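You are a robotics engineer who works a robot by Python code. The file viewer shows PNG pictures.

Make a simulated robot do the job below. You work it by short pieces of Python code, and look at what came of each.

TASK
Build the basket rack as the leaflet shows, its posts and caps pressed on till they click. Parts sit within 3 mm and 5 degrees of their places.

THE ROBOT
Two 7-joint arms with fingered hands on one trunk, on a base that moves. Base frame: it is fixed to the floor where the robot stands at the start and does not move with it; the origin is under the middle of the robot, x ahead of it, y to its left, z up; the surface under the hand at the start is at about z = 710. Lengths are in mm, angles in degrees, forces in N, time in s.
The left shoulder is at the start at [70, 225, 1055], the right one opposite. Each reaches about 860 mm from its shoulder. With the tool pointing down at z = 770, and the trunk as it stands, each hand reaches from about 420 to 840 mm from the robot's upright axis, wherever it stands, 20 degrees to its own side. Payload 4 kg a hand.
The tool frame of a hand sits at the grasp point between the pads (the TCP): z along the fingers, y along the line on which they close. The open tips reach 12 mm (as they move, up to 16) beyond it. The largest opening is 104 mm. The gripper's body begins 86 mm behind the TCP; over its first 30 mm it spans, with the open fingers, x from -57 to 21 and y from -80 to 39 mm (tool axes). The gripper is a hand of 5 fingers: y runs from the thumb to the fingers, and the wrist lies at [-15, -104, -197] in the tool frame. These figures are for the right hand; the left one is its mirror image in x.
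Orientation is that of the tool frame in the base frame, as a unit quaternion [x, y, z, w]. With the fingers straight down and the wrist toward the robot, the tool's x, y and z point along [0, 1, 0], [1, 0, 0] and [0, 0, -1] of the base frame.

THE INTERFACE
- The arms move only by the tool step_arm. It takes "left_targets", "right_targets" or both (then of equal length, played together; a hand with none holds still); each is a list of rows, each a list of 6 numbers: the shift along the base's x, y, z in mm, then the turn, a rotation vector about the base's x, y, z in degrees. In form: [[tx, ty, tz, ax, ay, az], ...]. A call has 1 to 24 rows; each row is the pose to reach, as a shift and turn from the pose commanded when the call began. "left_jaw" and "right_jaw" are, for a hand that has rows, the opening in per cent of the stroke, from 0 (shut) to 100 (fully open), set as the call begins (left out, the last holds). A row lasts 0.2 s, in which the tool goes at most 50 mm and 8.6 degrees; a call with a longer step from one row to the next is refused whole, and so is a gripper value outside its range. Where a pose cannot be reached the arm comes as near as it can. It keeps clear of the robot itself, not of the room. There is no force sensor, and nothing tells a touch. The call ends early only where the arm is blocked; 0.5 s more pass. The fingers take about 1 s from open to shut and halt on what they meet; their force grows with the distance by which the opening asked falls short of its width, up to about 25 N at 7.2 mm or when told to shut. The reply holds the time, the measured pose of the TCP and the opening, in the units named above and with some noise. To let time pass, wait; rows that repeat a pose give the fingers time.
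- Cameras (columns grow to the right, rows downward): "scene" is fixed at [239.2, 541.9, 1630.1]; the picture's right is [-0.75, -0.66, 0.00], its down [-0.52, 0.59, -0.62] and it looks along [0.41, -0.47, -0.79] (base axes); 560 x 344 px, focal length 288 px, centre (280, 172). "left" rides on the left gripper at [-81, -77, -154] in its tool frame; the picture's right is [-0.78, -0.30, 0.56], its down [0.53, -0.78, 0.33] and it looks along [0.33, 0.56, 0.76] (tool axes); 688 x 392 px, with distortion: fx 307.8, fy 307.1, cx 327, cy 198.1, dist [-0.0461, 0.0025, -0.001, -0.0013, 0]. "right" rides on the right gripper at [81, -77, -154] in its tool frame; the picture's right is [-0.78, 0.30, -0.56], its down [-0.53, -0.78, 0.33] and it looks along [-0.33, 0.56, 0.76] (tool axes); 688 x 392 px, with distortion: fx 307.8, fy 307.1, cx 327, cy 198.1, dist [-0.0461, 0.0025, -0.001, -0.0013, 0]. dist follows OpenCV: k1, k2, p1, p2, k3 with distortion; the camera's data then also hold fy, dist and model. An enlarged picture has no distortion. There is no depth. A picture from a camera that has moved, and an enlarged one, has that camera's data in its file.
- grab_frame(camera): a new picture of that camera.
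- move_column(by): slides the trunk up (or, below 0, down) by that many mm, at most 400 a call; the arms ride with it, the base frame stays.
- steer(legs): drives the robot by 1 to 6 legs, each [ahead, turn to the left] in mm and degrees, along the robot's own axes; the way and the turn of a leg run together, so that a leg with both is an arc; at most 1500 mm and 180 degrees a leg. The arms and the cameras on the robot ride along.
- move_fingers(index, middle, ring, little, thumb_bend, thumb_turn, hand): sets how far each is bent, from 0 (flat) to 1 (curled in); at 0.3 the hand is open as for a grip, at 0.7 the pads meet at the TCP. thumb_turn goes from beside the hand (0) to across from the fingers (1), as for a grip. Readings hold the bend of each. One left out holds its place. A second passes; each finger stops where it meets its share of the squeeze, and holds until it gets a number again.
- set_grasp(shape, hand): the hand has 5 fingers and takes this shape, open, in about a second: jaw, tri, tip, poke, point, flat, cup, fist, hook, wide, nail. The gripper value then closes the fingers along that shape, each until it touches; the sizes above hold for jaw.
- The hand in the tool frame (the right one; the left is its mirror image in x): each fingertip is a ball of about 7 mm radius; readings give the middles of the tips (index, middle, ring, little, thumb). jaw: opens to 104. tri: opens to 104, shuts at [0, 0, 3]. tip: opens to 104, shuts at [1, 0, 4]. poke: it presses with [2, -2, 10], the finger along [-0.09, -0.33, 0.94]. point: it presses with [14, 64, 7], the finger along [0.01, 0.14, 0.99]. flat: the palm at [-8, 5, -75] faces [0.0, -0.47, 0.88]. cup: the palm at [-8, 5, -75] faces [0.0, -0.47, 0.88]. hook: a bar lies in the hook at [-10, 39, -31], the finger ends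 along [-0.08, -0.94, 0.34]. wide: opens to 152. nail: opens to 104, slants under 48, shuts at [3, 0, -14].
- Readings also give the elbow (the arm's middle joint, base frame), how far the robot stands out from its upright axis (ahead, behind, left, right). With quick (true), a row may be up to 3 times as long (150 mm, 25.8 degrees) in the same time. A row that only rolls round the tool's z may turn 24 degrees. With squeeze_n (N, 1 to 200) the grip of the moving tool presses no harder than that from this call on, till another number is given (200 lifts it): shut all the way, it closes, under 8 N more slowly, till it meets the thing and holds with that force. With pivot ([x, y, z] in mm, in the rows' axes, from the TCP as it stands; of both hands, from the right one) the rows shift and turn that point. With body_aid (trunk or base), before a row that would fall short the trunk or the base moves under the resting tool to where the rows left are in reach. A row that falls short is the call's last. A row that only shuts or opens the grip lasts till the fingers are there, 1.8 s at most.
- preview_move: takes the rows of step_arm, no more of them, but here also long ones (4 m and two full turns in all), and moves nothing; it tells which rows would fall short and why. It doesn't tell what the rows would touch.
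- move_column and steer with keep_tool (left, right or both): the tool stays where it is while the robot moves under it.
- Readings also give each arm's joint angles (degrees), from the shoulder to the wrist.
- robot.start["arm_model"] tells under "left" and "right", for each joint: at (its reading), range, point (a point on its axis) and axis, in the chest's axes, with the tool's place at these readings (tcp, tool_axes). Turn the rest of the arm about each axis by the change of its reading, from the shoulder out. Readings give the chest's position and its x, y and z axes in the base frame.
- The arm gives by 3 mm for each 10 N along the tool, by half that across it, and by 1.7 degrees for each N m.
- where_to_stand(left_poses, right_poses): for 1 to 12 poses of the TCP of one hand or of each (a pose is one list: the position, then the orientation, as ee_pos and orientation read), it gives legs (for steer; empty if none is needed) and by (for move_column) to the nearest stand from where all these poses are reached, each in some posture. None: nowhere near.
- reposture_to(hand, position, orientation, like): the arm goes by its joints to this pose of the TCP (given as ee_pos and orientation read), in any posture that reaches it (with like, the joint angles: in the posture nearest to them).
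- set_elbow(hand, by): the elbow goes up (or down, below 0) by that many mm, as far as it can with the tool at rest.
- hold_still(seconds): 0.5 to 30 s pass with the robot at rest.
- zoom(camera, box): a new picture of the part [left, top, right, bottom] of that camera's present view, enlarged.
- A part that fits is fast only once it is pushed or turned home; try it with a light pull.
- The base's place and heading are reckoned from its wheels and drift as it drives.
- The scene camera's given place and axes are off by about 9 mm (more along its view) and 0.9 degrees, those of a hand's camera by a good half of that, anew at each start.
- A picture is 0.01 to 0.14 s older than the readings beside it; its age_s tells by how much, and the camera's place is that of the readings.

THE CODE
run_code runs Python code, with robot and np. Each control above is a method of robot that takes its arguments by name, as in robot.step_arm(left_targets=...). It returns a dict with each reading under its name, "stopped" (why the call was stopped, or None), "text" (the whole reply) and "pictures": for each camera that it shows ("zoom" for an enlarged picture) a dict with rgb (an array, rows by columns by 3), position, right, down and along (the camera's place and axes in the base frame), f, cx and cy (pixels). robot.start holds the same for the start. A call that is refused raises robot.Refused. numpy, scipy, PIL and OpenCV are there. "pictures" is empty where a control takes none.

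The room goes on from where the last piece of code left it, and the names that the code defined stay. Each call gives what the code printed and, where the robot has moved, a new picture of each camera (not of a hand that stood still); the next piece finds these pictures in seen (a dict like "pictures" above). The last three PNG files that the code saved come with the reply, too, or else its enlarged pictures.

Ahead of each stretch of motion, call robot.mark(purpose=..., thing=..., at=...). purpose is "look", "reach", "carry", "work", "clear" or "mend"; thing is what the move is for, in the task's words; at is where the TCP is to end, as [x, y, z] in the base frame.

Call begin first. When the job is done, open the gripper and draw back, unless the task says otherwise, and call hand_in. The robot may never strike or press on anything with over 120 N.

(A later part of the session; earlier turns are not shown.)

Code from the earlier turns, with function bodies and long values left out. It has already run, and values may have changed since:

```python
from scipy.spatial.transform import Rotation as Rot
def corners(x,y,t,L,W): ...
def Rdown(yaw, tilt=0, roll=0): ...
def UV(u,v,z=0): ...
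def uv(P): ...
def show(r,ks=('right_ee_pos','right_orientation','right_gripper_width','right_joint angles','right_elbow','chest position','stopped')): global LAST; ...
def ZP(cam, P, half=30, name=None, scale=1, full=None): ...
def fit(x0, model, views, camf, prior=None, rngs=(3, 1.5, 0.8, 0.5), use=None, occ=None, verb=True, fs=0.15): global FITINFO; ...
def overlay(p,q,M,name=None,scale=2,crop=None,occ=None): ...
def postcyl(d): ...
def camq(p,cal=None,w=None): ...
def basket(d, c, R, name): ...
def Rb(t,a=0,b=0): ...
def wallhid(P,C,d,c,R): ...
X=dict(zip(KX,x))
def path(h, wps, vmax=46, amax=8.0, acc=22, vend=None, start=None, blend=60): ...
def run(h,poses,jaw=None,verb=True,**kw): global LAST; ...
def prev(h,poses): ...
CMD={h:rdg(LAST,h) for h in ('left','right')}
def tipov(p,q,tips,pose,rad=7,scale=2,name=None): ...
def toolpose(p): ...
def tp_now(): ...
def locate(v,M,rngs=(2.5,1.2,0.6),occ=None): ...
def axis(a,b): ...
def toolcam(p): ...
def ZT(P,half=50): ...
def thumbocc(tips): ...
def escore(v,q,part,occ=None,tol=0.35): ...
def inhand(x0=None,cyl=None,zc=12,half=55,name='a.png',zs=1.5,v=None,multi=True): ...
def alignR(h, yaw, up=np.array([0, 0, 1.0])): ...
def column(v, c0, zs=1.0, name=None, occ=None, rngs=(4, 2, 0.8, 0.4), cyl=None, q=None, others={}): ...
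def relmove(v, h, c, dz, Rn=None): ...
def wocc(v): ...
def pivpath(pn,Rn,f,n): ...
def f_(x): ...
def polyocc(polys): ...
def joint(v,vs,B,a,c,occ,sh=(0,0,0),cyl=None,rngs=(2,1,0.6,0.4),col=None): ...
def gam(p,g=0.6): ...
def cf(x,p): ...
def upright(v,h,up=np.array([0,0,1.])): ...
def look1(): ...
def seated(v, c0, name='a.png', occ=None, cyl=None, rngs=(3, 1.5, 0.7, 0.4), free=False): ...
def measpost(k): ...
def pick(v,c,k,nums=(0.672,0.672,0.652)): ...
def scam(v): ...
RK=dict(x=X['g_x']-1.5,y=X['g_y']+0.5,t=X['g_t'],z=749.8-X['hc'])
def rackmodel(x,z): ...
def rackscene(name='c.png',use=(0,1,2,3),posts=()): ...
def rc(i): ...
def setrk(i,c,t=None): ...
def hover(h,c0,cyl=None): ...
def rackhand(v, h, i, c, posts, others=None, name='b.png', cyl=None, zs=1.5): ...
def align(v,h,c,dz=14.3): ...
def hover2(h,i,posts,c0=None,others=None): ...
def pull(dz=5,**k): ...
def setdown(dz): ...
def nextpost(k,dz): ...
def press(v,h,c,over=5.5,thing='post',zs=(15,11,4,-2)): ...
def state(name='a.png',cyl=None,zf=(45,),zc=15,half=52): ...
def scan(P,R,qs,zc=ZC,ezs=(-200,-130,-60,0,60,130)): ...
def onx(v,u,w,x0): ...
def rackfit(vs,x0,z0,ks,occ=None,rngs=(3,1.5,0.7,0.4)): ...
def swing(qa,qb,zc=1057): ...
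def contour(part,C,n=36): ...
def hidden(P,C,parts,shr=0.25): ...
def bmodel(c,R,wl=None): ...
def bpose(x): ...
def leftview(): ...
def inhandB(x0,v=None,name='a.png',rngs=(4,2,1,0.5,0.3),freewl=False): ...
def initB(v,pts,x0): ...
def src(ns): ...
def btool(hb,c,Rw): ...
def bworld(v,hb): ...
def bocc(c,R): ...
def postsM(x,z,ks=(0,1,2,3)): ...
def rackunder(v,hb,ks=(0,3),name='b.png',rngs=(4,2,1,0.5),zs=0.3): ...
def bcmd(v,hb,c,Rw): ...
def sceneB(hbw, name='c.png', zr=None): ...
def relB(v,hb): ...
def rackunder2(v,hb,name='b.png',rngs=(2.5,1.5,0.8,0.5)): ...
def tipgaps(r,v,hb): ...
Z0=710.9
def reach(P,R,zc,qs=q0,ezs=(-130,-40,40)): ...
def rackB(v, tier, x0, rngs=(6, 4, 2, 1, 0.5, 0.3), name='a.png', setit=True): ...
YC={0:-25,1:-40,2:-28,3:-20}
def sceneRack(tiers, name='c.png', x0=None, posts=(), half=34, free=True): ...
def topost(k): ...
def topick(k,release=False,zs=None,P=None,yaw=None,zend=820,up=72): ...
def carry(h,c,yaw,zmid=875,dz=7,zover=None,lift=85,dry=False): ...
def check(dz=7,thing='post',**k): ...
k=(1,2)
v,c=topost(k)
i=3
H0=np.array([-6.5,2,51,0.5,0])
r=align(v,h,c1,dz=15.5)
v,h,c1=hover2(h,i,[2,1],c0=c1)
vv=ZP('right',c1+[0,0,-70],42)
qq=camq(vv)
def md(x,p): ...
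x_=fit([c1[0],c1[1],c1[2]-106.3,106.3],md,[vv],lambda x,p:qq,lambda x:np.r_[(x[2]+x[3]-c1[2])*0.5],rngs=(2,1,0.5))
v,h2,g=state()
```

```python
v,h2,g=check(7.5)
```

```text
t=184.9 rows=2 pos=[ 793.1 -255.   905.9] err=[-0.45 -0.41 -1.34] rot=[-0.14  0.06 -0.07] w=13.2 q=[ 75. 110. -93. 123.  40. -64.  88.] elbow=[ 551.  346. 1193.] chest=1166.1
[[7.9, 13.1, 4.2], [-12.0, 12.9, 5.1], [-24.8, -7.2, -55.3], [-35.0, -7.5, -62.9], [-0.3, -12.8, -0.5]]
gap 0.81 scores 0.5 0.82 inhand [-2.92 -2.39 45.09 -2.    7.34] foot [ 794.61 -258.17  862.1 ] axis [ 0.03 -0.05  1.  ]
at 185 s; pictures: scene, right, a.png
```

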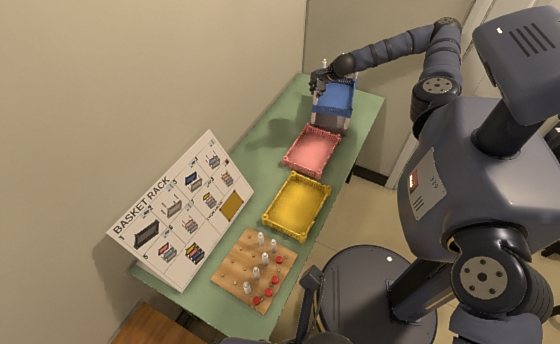

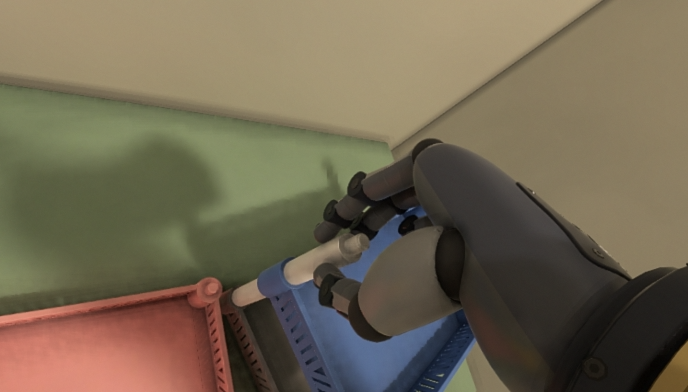

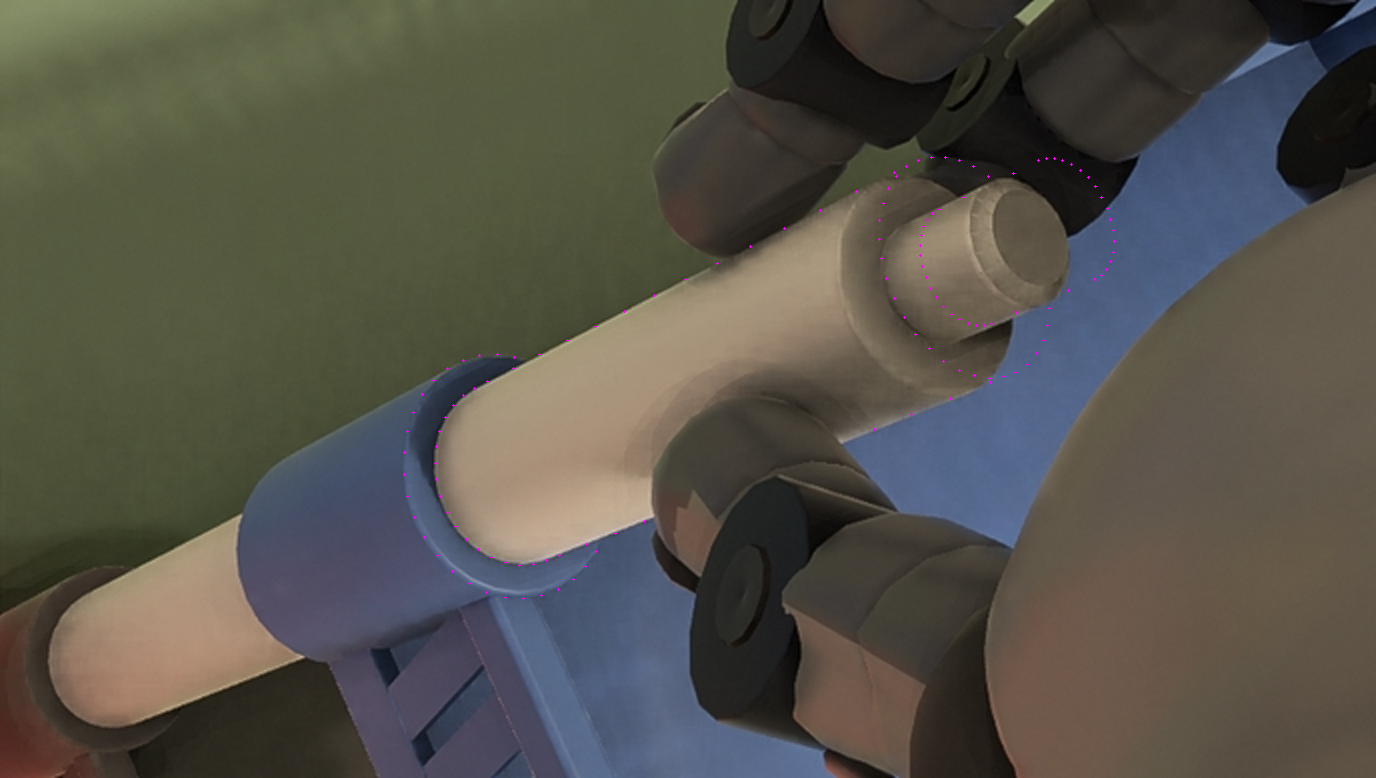

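```python
v,h2,g=state(zf=(43,47,50))
xs=sceneRack(1,posts=(1,2,3))
```

```text
gap 0.71 scores 0.86 0.87 inhand [-4.65 -0.86 49.22  0.03  5.09] foot [ 795.77 -260.41  858.09] axis [ 0.   -0.01  1.  ]
n 534 med|r| mm 0.273 inl 0.52
scene rack x,y,t,tilts,dz,gaps [ 782.39 -389.74   29.29   -0.15    0.18   -1.29    0.96]
at 185 s; pictures: a.png, c.png
```

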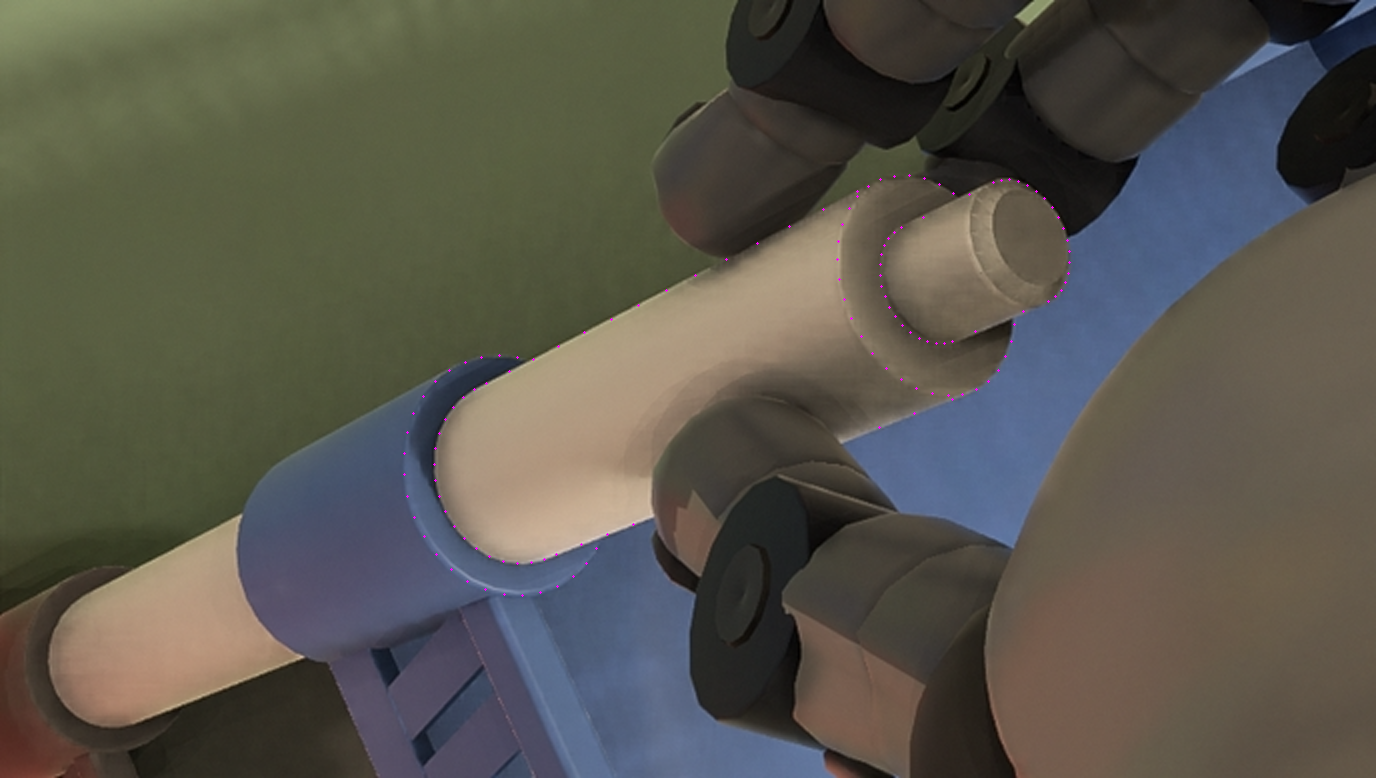

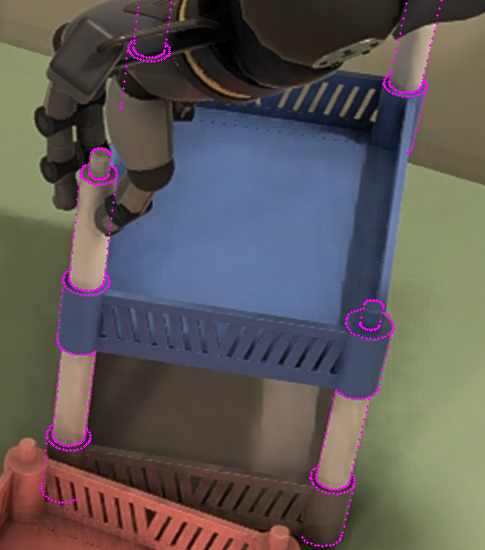

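```python
def slide(x,i,d,c=125,n=50):
    x=np.array(x,float);d=np.array(d,float)/n
    for _ in range(n):
        r=corners(*x,X['L'],X['W'])[i]-x[:2];rp=np.array([-r[1],r[0]])
        F=np.linalg.solve(np.eye(2)+np.outer(rp,rp)/c**2,d);x[:2]+=F;x[2]+=np.degrees(rp@F/c**2)
    return x
for c_ in (100,125,150): print(c_,slide([797.9,-429.4,20.3],2,[-4,52],c_))
x0=[784.5,-393,29.4]
for d in ([50,-36],[58,-38],[62,-42]):
    x=slide(x0,3,d);print(d,x,np.hypot(x[0]-X['g_x'],x[1]-X['g_y']),corners(*x,X['L'],X['W']).round().tolist())
```

```text
100 [ 780.41 -400.93   32.17]
125 [ 782.49 -396.48   30.02]
150 [ 784.32 -392.88   28.26]
[50, -36] [ 805.88 -423.48   16.64] 42.02737410848965 [[704.0, -340.0], [767.0, -549.0], [907.0, -507.0], [845.0, -298.0]]
[58, -38] [ 809.59 -424.08   14.67] 38.29656485733227 [[711.0, -338.0], [766.0, -548.0], [908.0, -511.0], [853.0, -300.0]]
[62, -42] [ 811.15 -427.21   13.54] 36.816000944382196 [[714.0, -339.0], [765.0, -550.0], [908.0, -516.0], [857.0, -304.0]]
at 185 s; pictures: none, as the robot has not moved
```

```python
p0,R0=CMD['right'];d=np.array([56,-40,0.]);Rn=Rot.from_euler('z',-8,degrees=True).as_matrix()@R0
f=np.r_[h2[:2],20.];pn=p0+d+[0,0,-1.5]+R0@f-Rn@f
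robot.mark(purpose='mend',thing='basket rack',at=pn.round().tolist())
r=run('right',pivpath(pn,Rn,f,6));print(r['right_fingertips'])
x=slide(x0,3,d[:2],135);RK.update(x=x[0],y=x[1],t=x[2]);print(x)
v,h2,g=state(zf=(44,49))
xs=sceneRack(1,posts=(1,2,3))
```

```text
t=186.6 rows=6 pos=[ 850.2 -296.   906.9] err=[ 0.03 -1.26  1.16] rot=[-0.03  0.08 -0.21] w=11.6 q=[ 74. 104. -91. 109.  45. -64.  86.] elbow=[ 547.  375. 1182.] chest=1166.0
[[4.2, 8.7, 4.2], [-10.4, 9.3, 2.7], [-24.8, -7.2, -55.3], [-35.0, -7.5, -62.9], [0.9, -16.5, 2.1]]
[ 810.8  -427.15   16.15]
gap 0.63 scores 0.87 0.82 inhand [-6.33 -5.19 50.73 -0.23  5.48] foot [ 844.76 -298.29  855.79] axis [ 0.01 -0.02  1.  ]
n 628 med|r| mm 0.234 inl 0.57
scene rack x,y,t,tilts,dz,gaps [ 804.81 -423.1    16.02    0.08    0.03   -0.96    0.85]
at 187 s; pictures: scene, right, a.png, c.png
```

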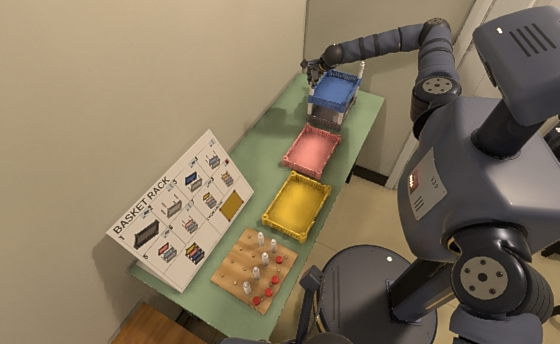

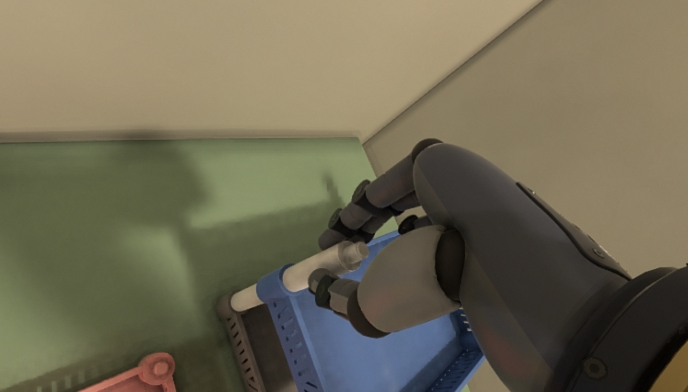

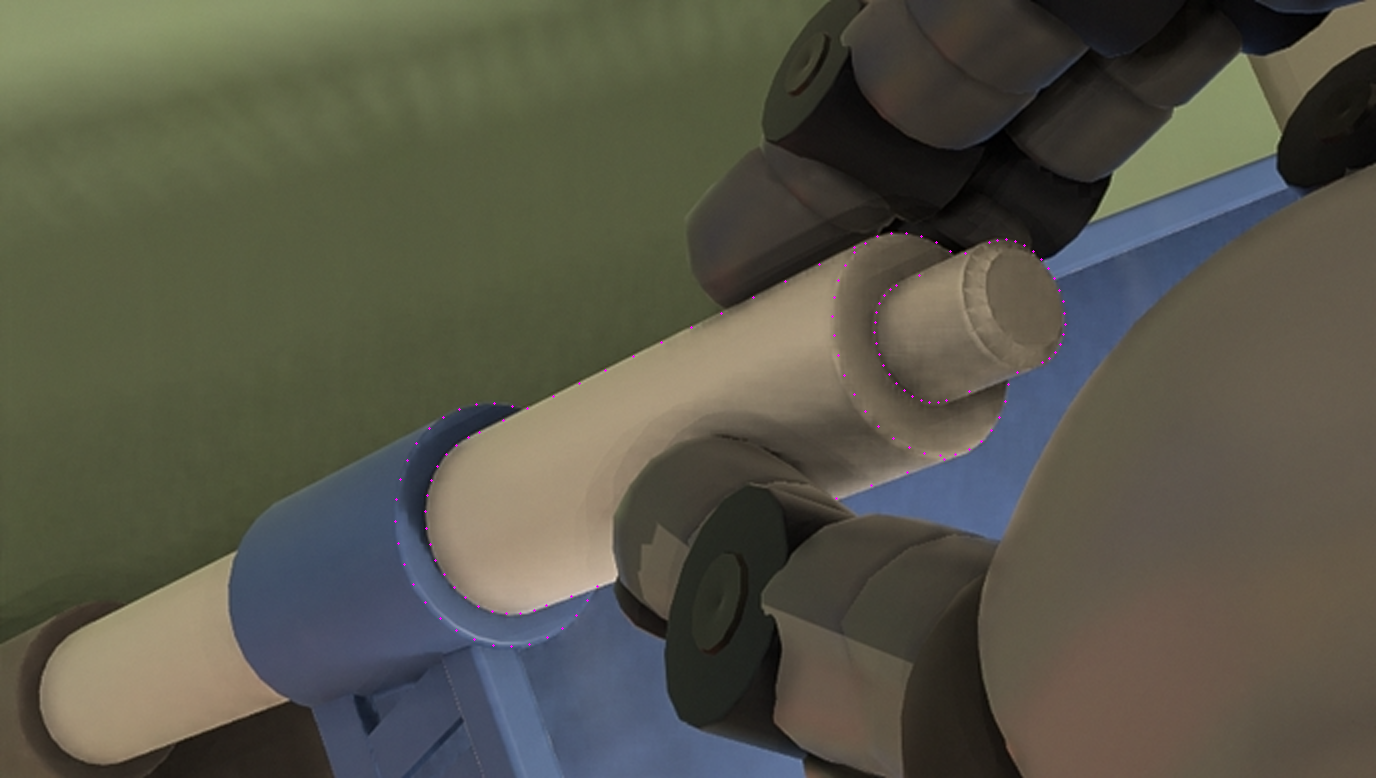

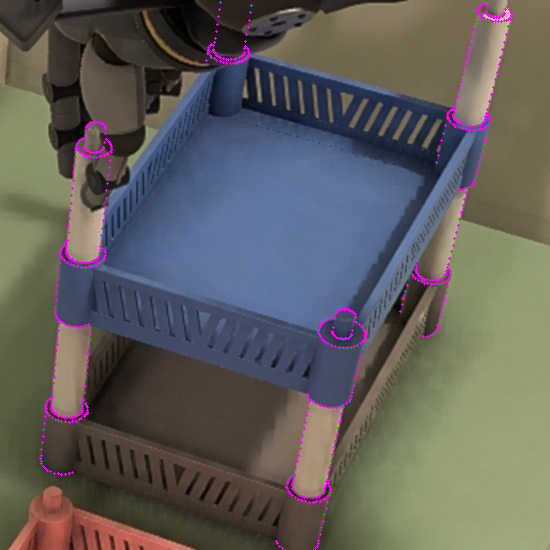

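```python
RK.update(x=xs[0]+1,y=xs[1]+0.5,t=xs[2])
k=(1,3);v,c=topost(k)
p=ZP('scene',[RK['x'],RK['y'],Z0+130],42,'b.png',1.5)
print(reach(rc(0)+[0,0,73],Rdown(YC[0]),1165))
```

```text
18
t=190.7 rows=18 pos=[558.  296.6 819.8] err=[-0.43  0.01 -0.2 ] rot=[-0.25 -0.05 -0.07] w=36.8 q=[ 70.  27. -94. 109.  34. -70.  72.] elbow=[ 234.  619. 1058.] chest=1162.5
n 330 med|r| mm 0.204 inl 0.8
[563.39 296.5  720.34] [-0.5   0.63  1.23]
['e0 m12 [108, 135, -104, 131, 48, -77, 60] el[531, 209, 1094]', 'e0 m13 [92, 133, -99, 131, 50, -68, 68] el[539, 211, 1155]', 'e0 m13 [76, 132, -93, 131, 51, -60, 76] el[539, 223, 1214]']
at 191 s; pictures: scene, right, a.png, b.png
```

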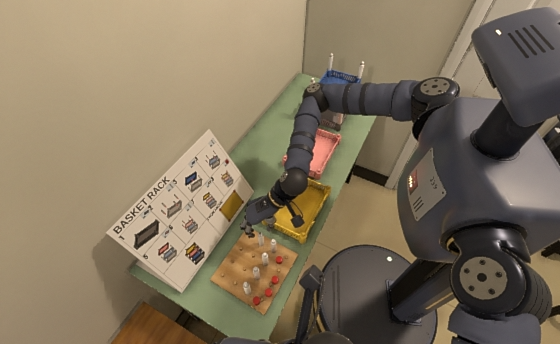

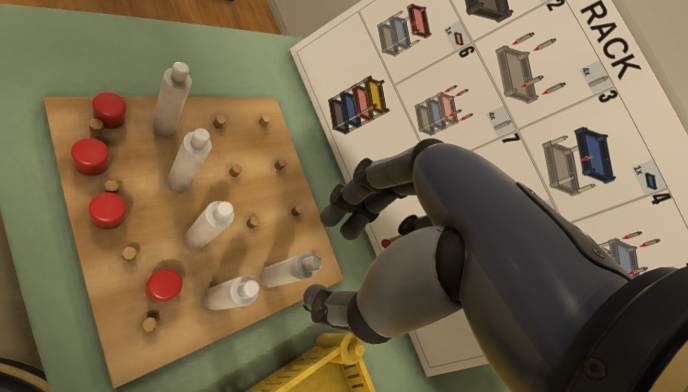

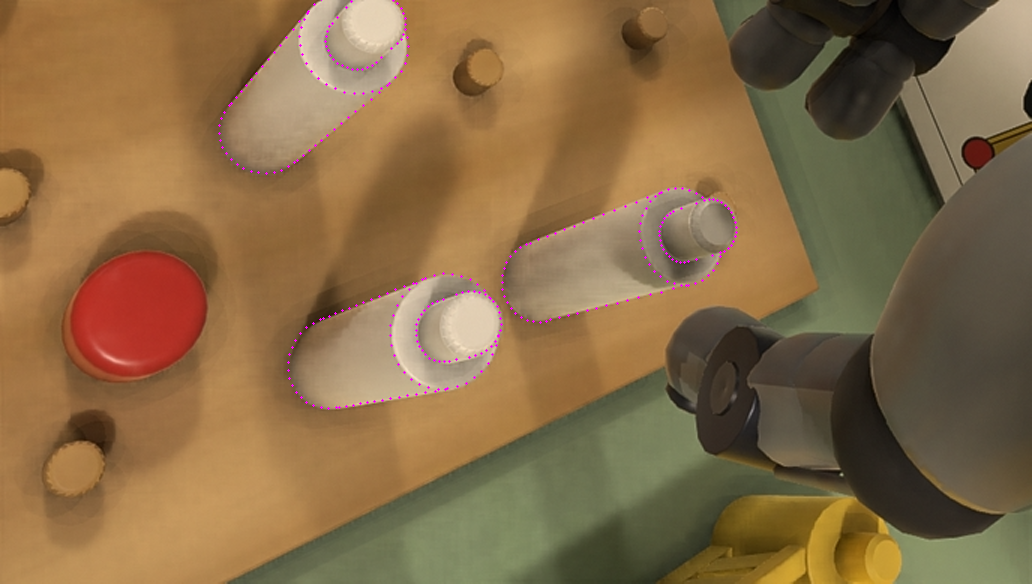

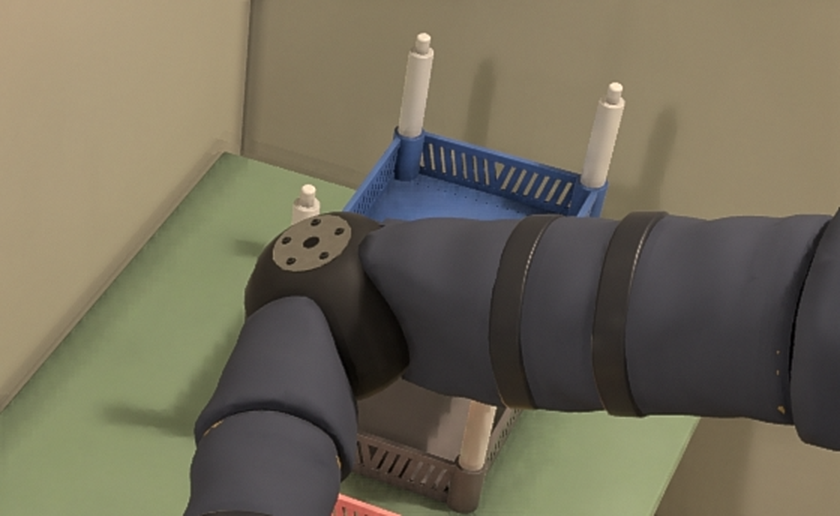

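```python
robot.mark(purpose='reach',thing='post',at=(c+[0,0,51]).round().tolist())
pick(v,c,k)
i=0
ps=carry(H0,rc(i)+[0,0,1],YC[i],zmid=955,dz=10,lift=100,dry=True)
print([uv(p_).round().tolist() for p_,R_ in ps])
prev('right',ps+[(ps[-1][0]+[0,0,-28],ps[-1][1])])
```

```text
t=191.6 rows=3 pos=[559.9 295.6 769.5] err=[ 0.6  -0.98 -1.13] rot=[-0.23  0.37 -0.21] w=36.8 q=[ 66.  26. -97. 104.  28. -64.  74.] elbow=[ 233.  610. 1035.] chest=1163.0
{'time_s': 192.9, 'right_fingertips': [[6.2, 10.9, 5.4], [-11.4, 10.8, 4.9], [-24.8, -7.2, -55.3], [-35.0, -7.5, -62.9], [1.1, -15.8, 2.2]], 'right_bend': [0.67, 0.67, 0.95, 0.96, 0.63, 1.0], 'right_gripper_width': 12.5}
18
[[-146.0, 616.0, 794.0], [-146.0, 616.0, 842.0], [-122.0, 624.0, 876.0], [-78.0, 637.0, 886.0], [-34.0, 651.0, 896.0], [10.0, 665.0, 906.0], [54.0, 679.0, 916.0], [99.0, 691.0, 925.0], [144.0, 699.0, 934.0], [191.0, 703.0, 941.0], [238.0, 702.0, 948.0], [284.0, 694.0, 952.0], [328.0, 678.0, 955.0], [370.0, 656.0, 955.0], [411.0, 632.0, 956.0], [453.0, 610.0, 954.0], [487.0, 600.0, 940.0], [499.0, 599.0, 931.0]]
every row is in reach
right fingertips at the last pose, as now bent (base frame): [[719.0, -331.0, 898.0], [711.0, -347.0, 899.0], [689.0, -352.0, 957.0], [683.0, -362.0, 964.0], [692.0, -324.0, 900.0]]
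at 193 s; pictures: scene, right
```

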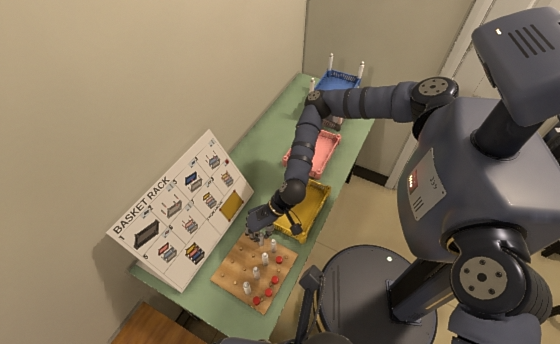

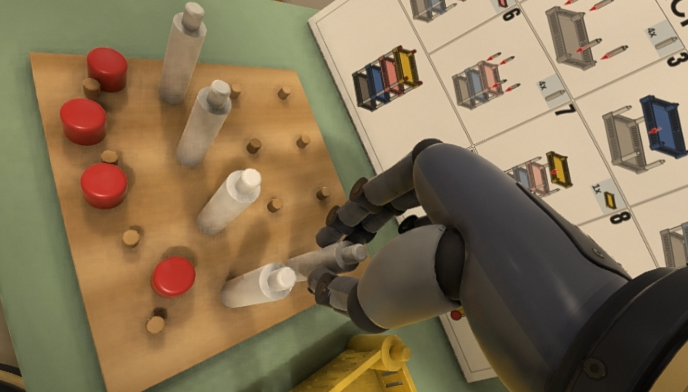

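```python
robot.mark(purpose='carry',thing='post',at=(rc(i)+[0,0,73]).round().tolist())
r=run('right',ps);print(r['right_fingertips'])
v,h,c1=hover2(H0,i,[2,1,3])
```

```text
t=197.0 rows=18 pos=[ 707.2 -333.2  930. ] err=[ 1.23 -1.1  -0.67] rot=[-0.17 -0.02  0.09] w=11.5 q=[ 80. 131. -94. 131.  51. -62.  75.] elbow=[ 541.  224. 1200.] chest=1163.0
[[5.7, 11.9, 4.1], [-10.7, 13.6, 4.9], [-24.8, -7.2, -55.3], [-35.0, -7.5, -62.9], [-0.6, -14.0, 3.6]]
inhand [(0.81, array([-3.95,  3.77, 51.04, -2.24, -0.9 ])), (0.81, array([-3.95,  3.77, 51.02, -2.23, -0.91])), (0.81, array([-3.96,  3.78, 51.07, -2.24, -0.9 ]))]
column [(0.48, array([ 705.98, -338.82,  856.99])), (0.46, array([ 706.14, -339.  ,  856.4 ]))]
rack [0, 2, 3] 3.52 [ 806.43 -422.68   16.04  857.6 ] corner [ 705.82 -338.53  857.6 ] foot-col [ 3.08  2.04 20.7 ]
axis [-0.03 -0.03  1.  ]
at 197 s; pictures: scene, right, b.png
```

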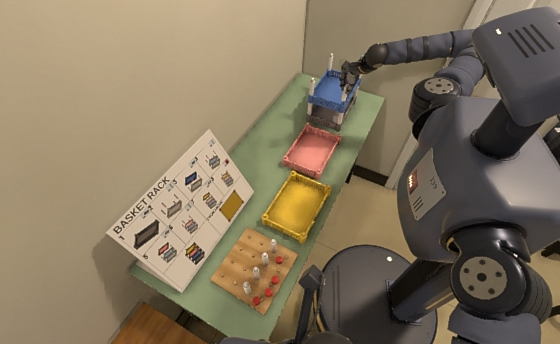

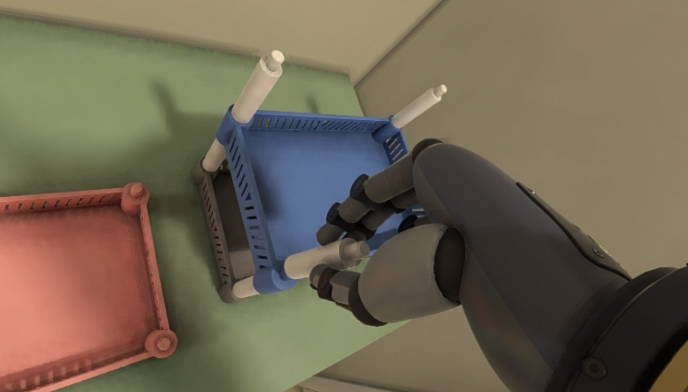

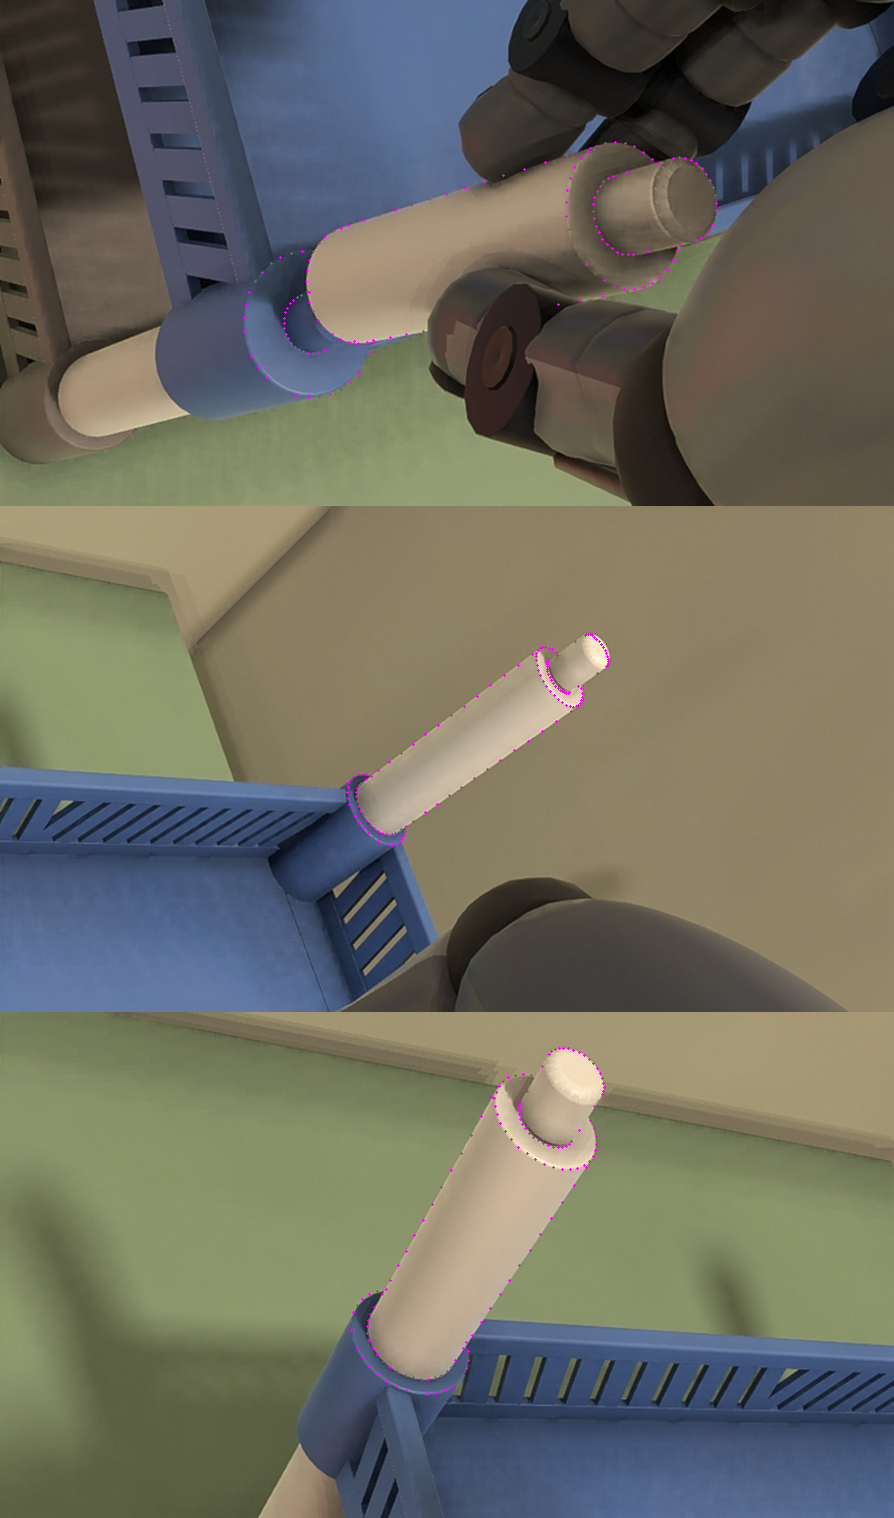

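```python
vp=leftview()
press(v,h,c1,zs=(17.5,14.5,11,4,-2))
v,h2,g=state(zf=(44,49))
```

```text
t=198.4 rows=6 pos=[ 705.4 -331.5  906.7] err=[0.75 0.98 2.38] rot=[-0.25 -0.23  0.01] w=11.2 q=[ 78. 128. -98. 130.  47. -62.  78.] elbow=[ 546.  238. 1200.] chest=1163.1
[[5.7, 11.9, 4.1], [-10.8, 13.4, 3.9], [-24.8, -7.2, -55.3], [-35.0, -7.5, -62.9], [-0.2, -12.9, 3.1]]
gap 0.61 scores 0.87 0.72 inhand [-4.06  4.06 49.52 -2.14 -0.93] foot [ 706.19 -338.85  858.29] axis [-0.  0.  1.]
at 198 s; pictures: scene, right, a.png
```

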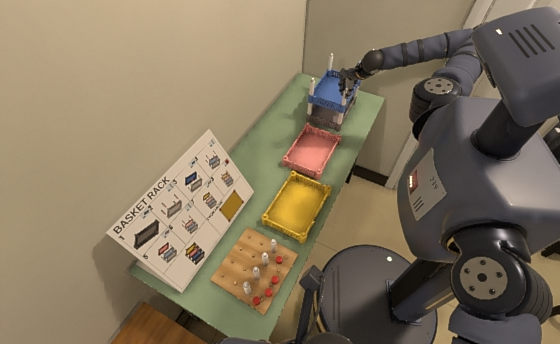

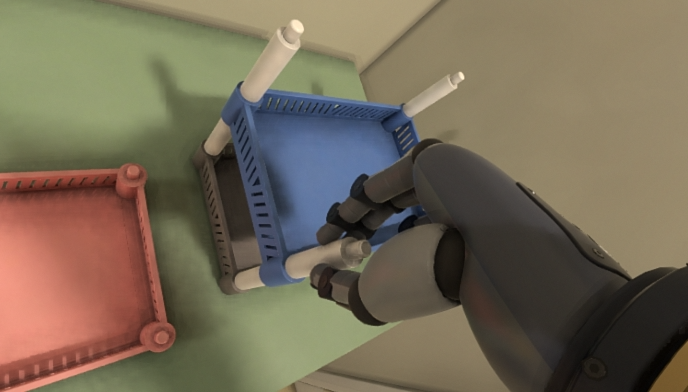

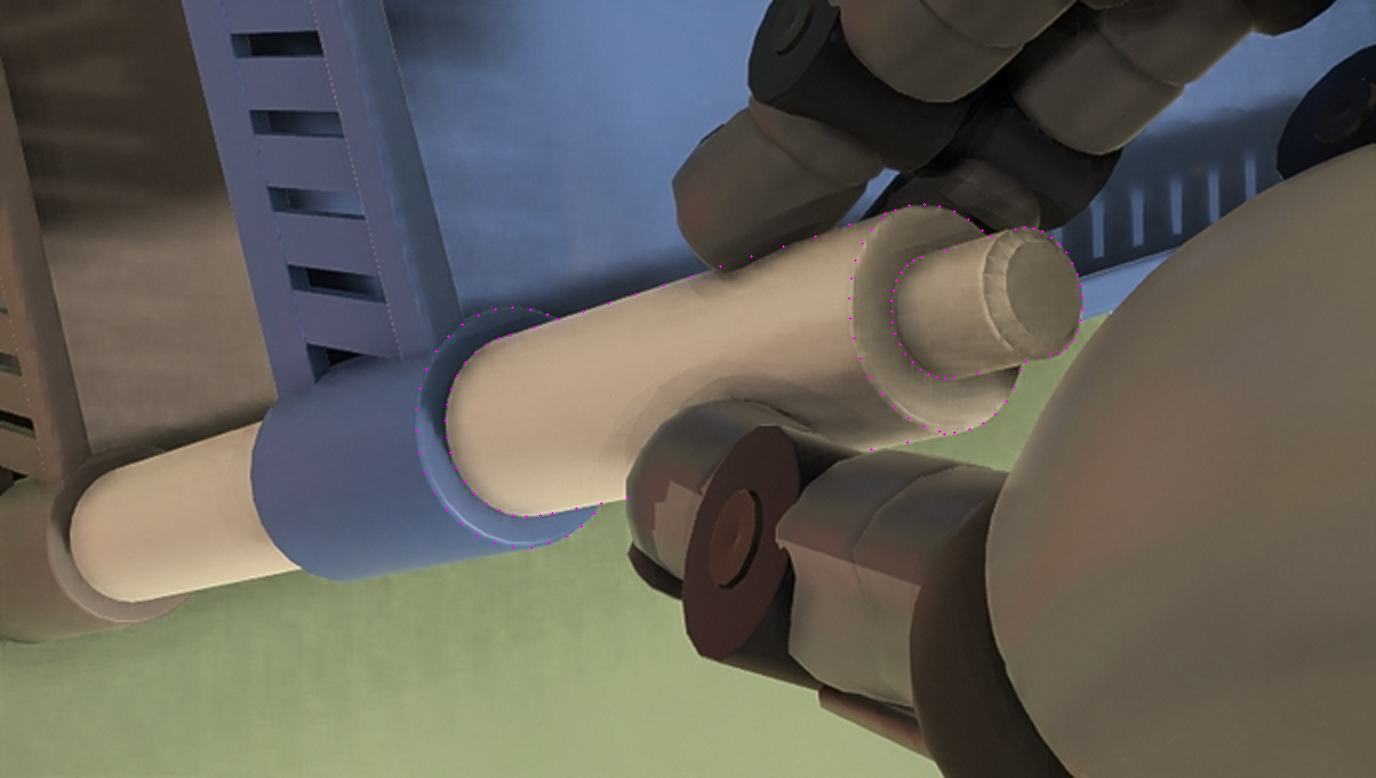

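```python
v,h2,g=check(7,zf=(45,49))
md=lambda x,p:{k:b for k,b in basket(X,np.array([x[0],x[1],x[3]]),Rb(x[2]),'k').items() if k[1] in (1,2)}
x0=np.array([X['p_x'],X['p_y'],X['p_t'],711.])
occ=lambda p,q_,P:wallhid(P,q_['position'],X,np.r_[x0[:2],711],Rb(x0[2]))&(P[:,2]<711+X['hc']-3)
xp=fit(x0,md,[vp],lambda x,p:camq(p),lambda x:np.r_[(x[3]-711)*0.3],rngs=(5,3,1.5,0.7,0.4),occ=occ);print(xp)
overlay(vp,camq(vp),md(xp,vp),'b.png',1,100,occ)
```

```text
t=199.1 rows=2 pos=[ 705.3 -333.   910.7] err=[ 0.65 -0.52 -0.62] rot=[-0.12 -0.01  0.  ] w=11.3 q=[ 80. 129. -97. 130.  48. -63.  77.] elbow=[ 544.  236. 1197.] chest=1164.9
[[5.7, 11.9, 4.1], [-11.2, 12.4, 5.4], [-24.8, -7.2, -55.3], [-35.0, -7.5, -62.9], [-0.2, -12.9, 3.1]]
gap 0.65 scores 0.88 0.83 inhand [-3.89  3.62 50.59 -2.54 -0.4 ] foot [ 704.13 -339.34  859.7 ] axis [ 0.01 -0.01  1.  ]
n 166 med|r| mm 0.074 inl 0.91
[ 699.8  -143.32   15.42  710.66]
at 199 s; pictures: scene, right, a.png, b.png
```

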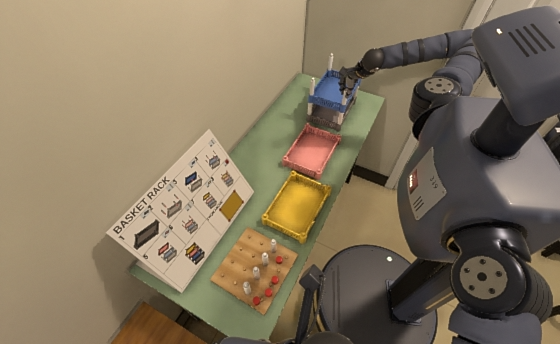

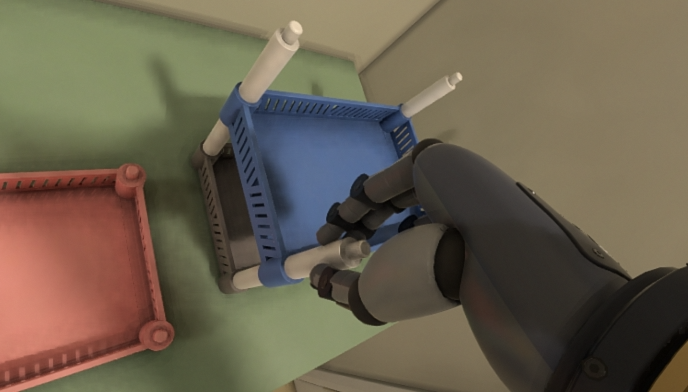

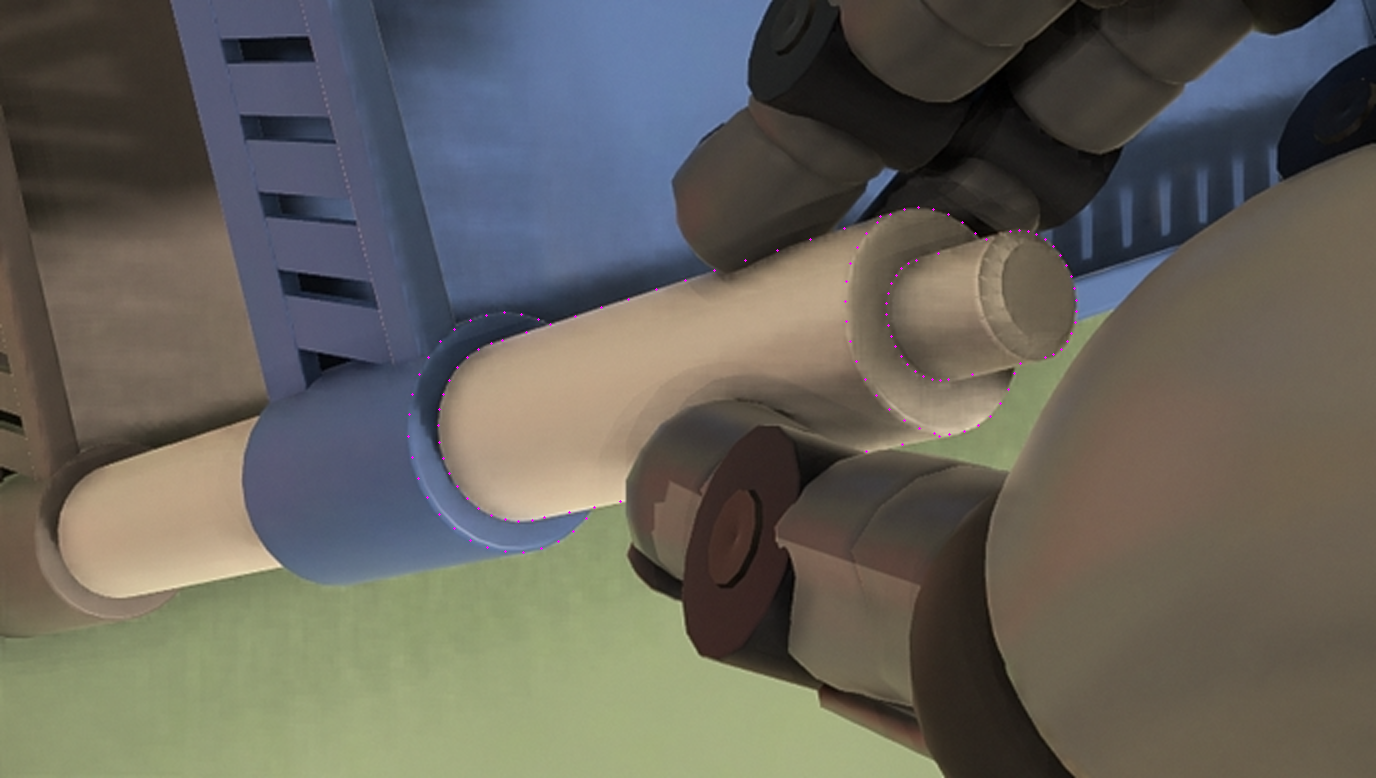

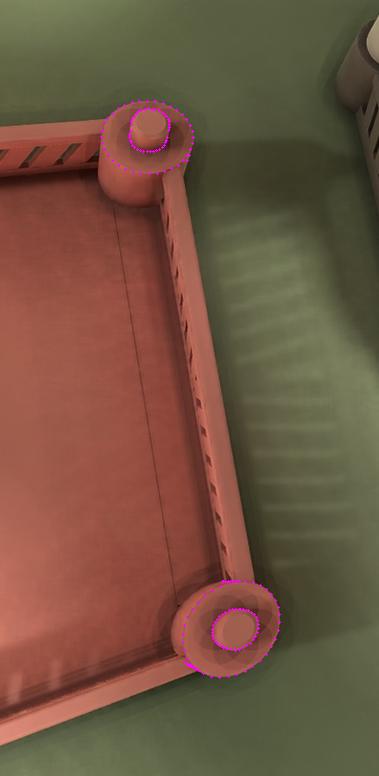

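```python
setdown(4)
xs=sceneRack(1,posts=(0,1,2,3),free=False,name=None);RK.update(x=xs[0]+1,y=xs[1]+0.5,t=xs[2])
def btake(x,yc=7.2,xc=-7.9,tilt=-3.5,z=728):
    # tool pose for the inside grip of a basket lying at x=(x,y,yaw)
    R=Rdown(x[2],tilt);Rw=Rb(x[2])
    return np.r_[x[0],x[1],z]+Rw@[xc,-yc,0],R
pk,Rk=btake(xp);print(pk,Rk.round(3))
p0,R0=CMD['right']
ps=[(p0,R0)]+path('right',[(p0+[0,0,70],R0,22),(pk+[0,-35,150],None,70),(pk+[0,0,45],Rk)],vmax=49.5,acc=25,vend=20)
print([uv(p_).round().tolist() for p_,R_ in ps])
prev('right',ps+[(pk,Rk)])
```

```text
t=199.5 rows=1 pos=[ 705.7 -332.2  907.2] err=[ 1.05  0.28 -0.12] rot=[-0.12 -0.01  0.  ] w=11.2 q=[ 80. 129. -98. 130.  47. -63.  78.] elbow=[ 544.  238. 1199.] chest=1165.0
n 672 med|r| mm 0.237 inl 0.58
scene rack x,y,t,tilts,dz,gaps [ 803.88 -421.7    16.21    0.05    0.03   -0.01   -0.2 ]
[ 690.76 -137.62  728.  ] [[-0.27  0.96 -0.06]
 [ 0.96  0.27 -0.02]
 [ 0.   -0.06 -1.  ]]
[[499.0, 598.0, 907.0], [499.0, 598.0, 930.0], [492.0, 599.0, 970.0], [454.0, 606.0, 949.0], [417.0, 612.0, 925.0], [379.0, 618.0, 900.0], [348.0, 624.0, 868.0], [326.0, 629.0, 829.0], [313.0, 632.0, 790.0], [307.0, 634.0, 773.0]]
every row is in reach
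right fingertips at the last pose, as now bent (base frame): [[701.0, -129.0, 723.0], [706.0, -145.0, 722.0], [694.0, -163.0, 783.0], [696.0, -173.0, 790.0], [678.0, -141.0, 726.0]]
at 199 s; pictures: scene, 830_zoom.png
```

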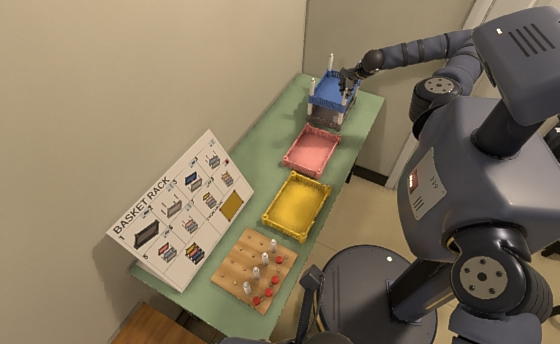

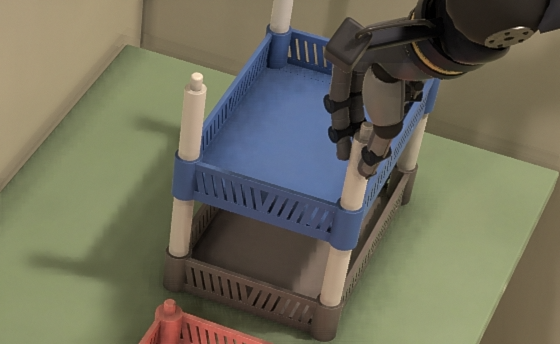

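```python
ps=[(p0,R0)]+path('right',[(p0+[0,0,68],R0,22),(UV(400,612,950),None,50),(pk+[0,0,110],None,50),(pk+[0,0,42],Rk)],vmax=49.5,acc=25,vend=20)
print([uv(p_).round().tolist() for p_,R_ in ps])
robot.mark(purpose='reach',thing='pink basket',at=pk.round().tolist())
r=run('right',ps,jaw=100);print(r['right_fingertips'])
v=leftview();RKs=dict(RK)
xp=rackB(v,0,xp,rngs=(5,3,1.5,0.7,0.4),setit=False)
xs=sceneRack(1,posts=(0,1,2,3),free=False)
```

```text
[[499.0, 598.0, 907.0], [499.0, 598.0, 931.0], [487.0, 600.0, 971.0], [442.0, 606.0, 961.0], [400.0, 613.0, 941.0], [366.0, 620.0, 909.0], [336.0, 627.0, 873.0], [314.0, 632.0, 831.0], [307.0, 634.0, 789.0], [307.0, 634.0, 770.0]]
t=206.9 rows=10 pos=[ 690.  -136.8  768.8] err=[-0.76  0.82 -1.2 ] rot=[-0.1   0.    0.11] w=96.1 q=[  66.   96. -111.  128.   17.  -46.   91.] elbow=[ 533.  418. 1163.] chest=1162.8
[[8.3, 57.3, 2.7], [-9.0, 59.1, 3.8], [-24.8, -7.2, -55.3], [-35.0, -7.5, -62.9], [0.1, -59.0, 2.0]]
n 252 med|r| mm 0.055 inl 0.98
top basket [ 701.93 -143.91   15.51  711.55]
n 556 med|r| mm 0.199 inl 0.63
scene rack x,y,t,tilts,dz,gaps [ 803.71 -421.75   16.2     0.02    0.01   -0.     -0.11]
at 209 s; pictures: scene, right, a.png, c.png
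```

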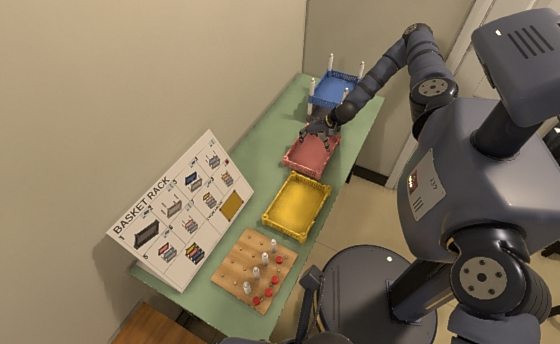

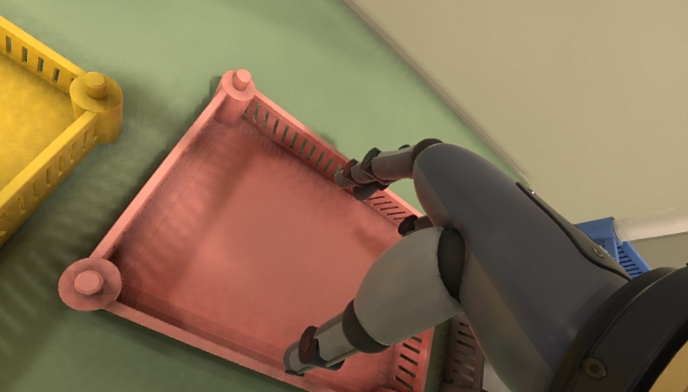

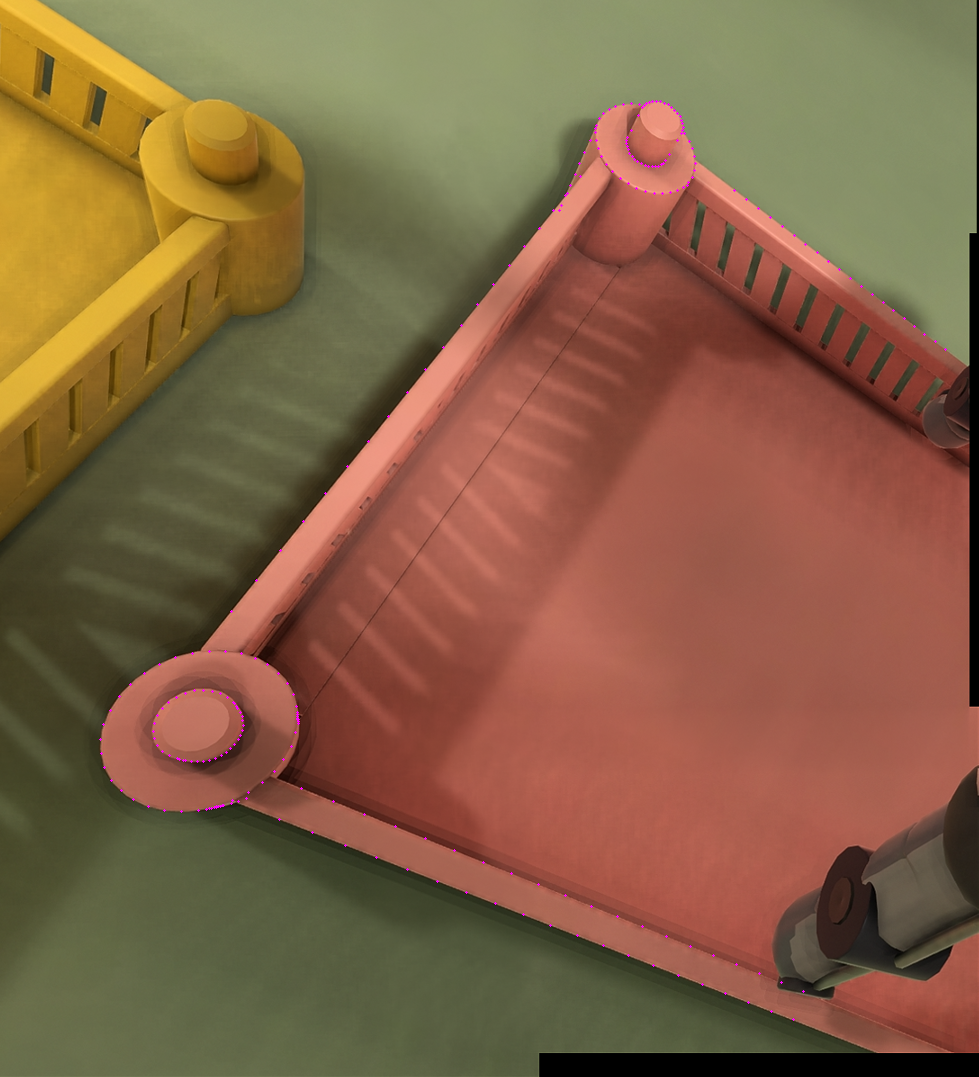

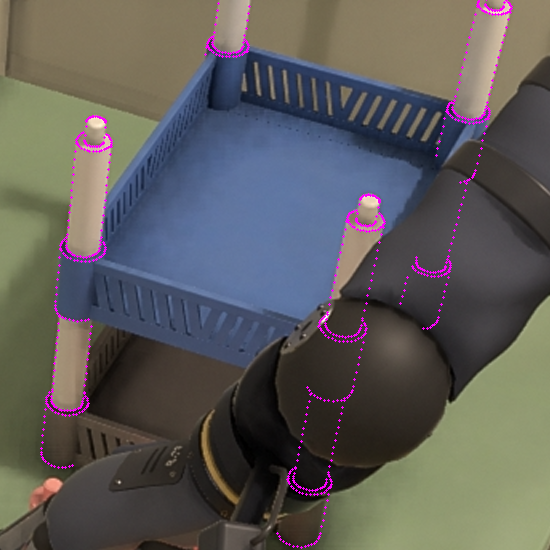

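```python
def intobasket(v,x):
    pk,Rk=btake(x,z=x[3]+17.3);p,R=toolpose(v);pc,Rc=CMD['right'];pn=pc+(pk-p);Rn=Rk@R.T@Rc;dz=pc[2]-pn[2]
    r=run('right',[(pn+[0,0,z],Rn) for z in (dz-8,dz*0.45,6,0)])
    r=robot.move_fingers(index=0.115,middle=0.15,ring=0.125,hand='right');show(r,('time_s','right_ee_pos','right_bend','right_fingertips'))
    return r
r=intobasket(v,xp)
hb0=np.array([-7.9,14.5,16.5,-3.5,0,0])
v,hb=inhandB(hb0,rngs=(10,7,4,2,1,0.5,0.3));L=tipgaps(r,v,hb)
```

```text
t=212.5 rows=4 pos=[ 693.7 -137.7  728.9] err=[ 0.19  0.33 -0.75] rot=[-0.19  0.05  0.04] w=96.1 q=[  63.   90. -114.  122.   10.  -44.  100.] elbow=[ 524.  440. 1150.] chest=1162.8
{'time_s': 213.8, 'right_ee_pos': [693.3, -137.8, 728.6], 'right_bend': [0.14, 0.14, 0.8, 0.96, 0.34, 0.98], 'right_fingertips': [[8.5, 79.7, -8.7], [-10.6, 85.5, -4.3], [-26.1, 2.5, -29.7], [-35.0, -7.5, -62.9], [-0.1, -53.4, 2.6]]}
n 246 med|r| mm 0.043 inl 0.99
basket in hand [-7.96 18.48 14.95 -4.15 -0.26 -0.86]
tips in basket [[-12.5, 64.2, 19.1], [6.6, 69.3, 14.2], [21.0, -11.8, 45.5], [30.0, -19.5, 79.3], [-5.9, -69.5, 17.4]]
at 214 s; pictures: scene, right, a.png
```

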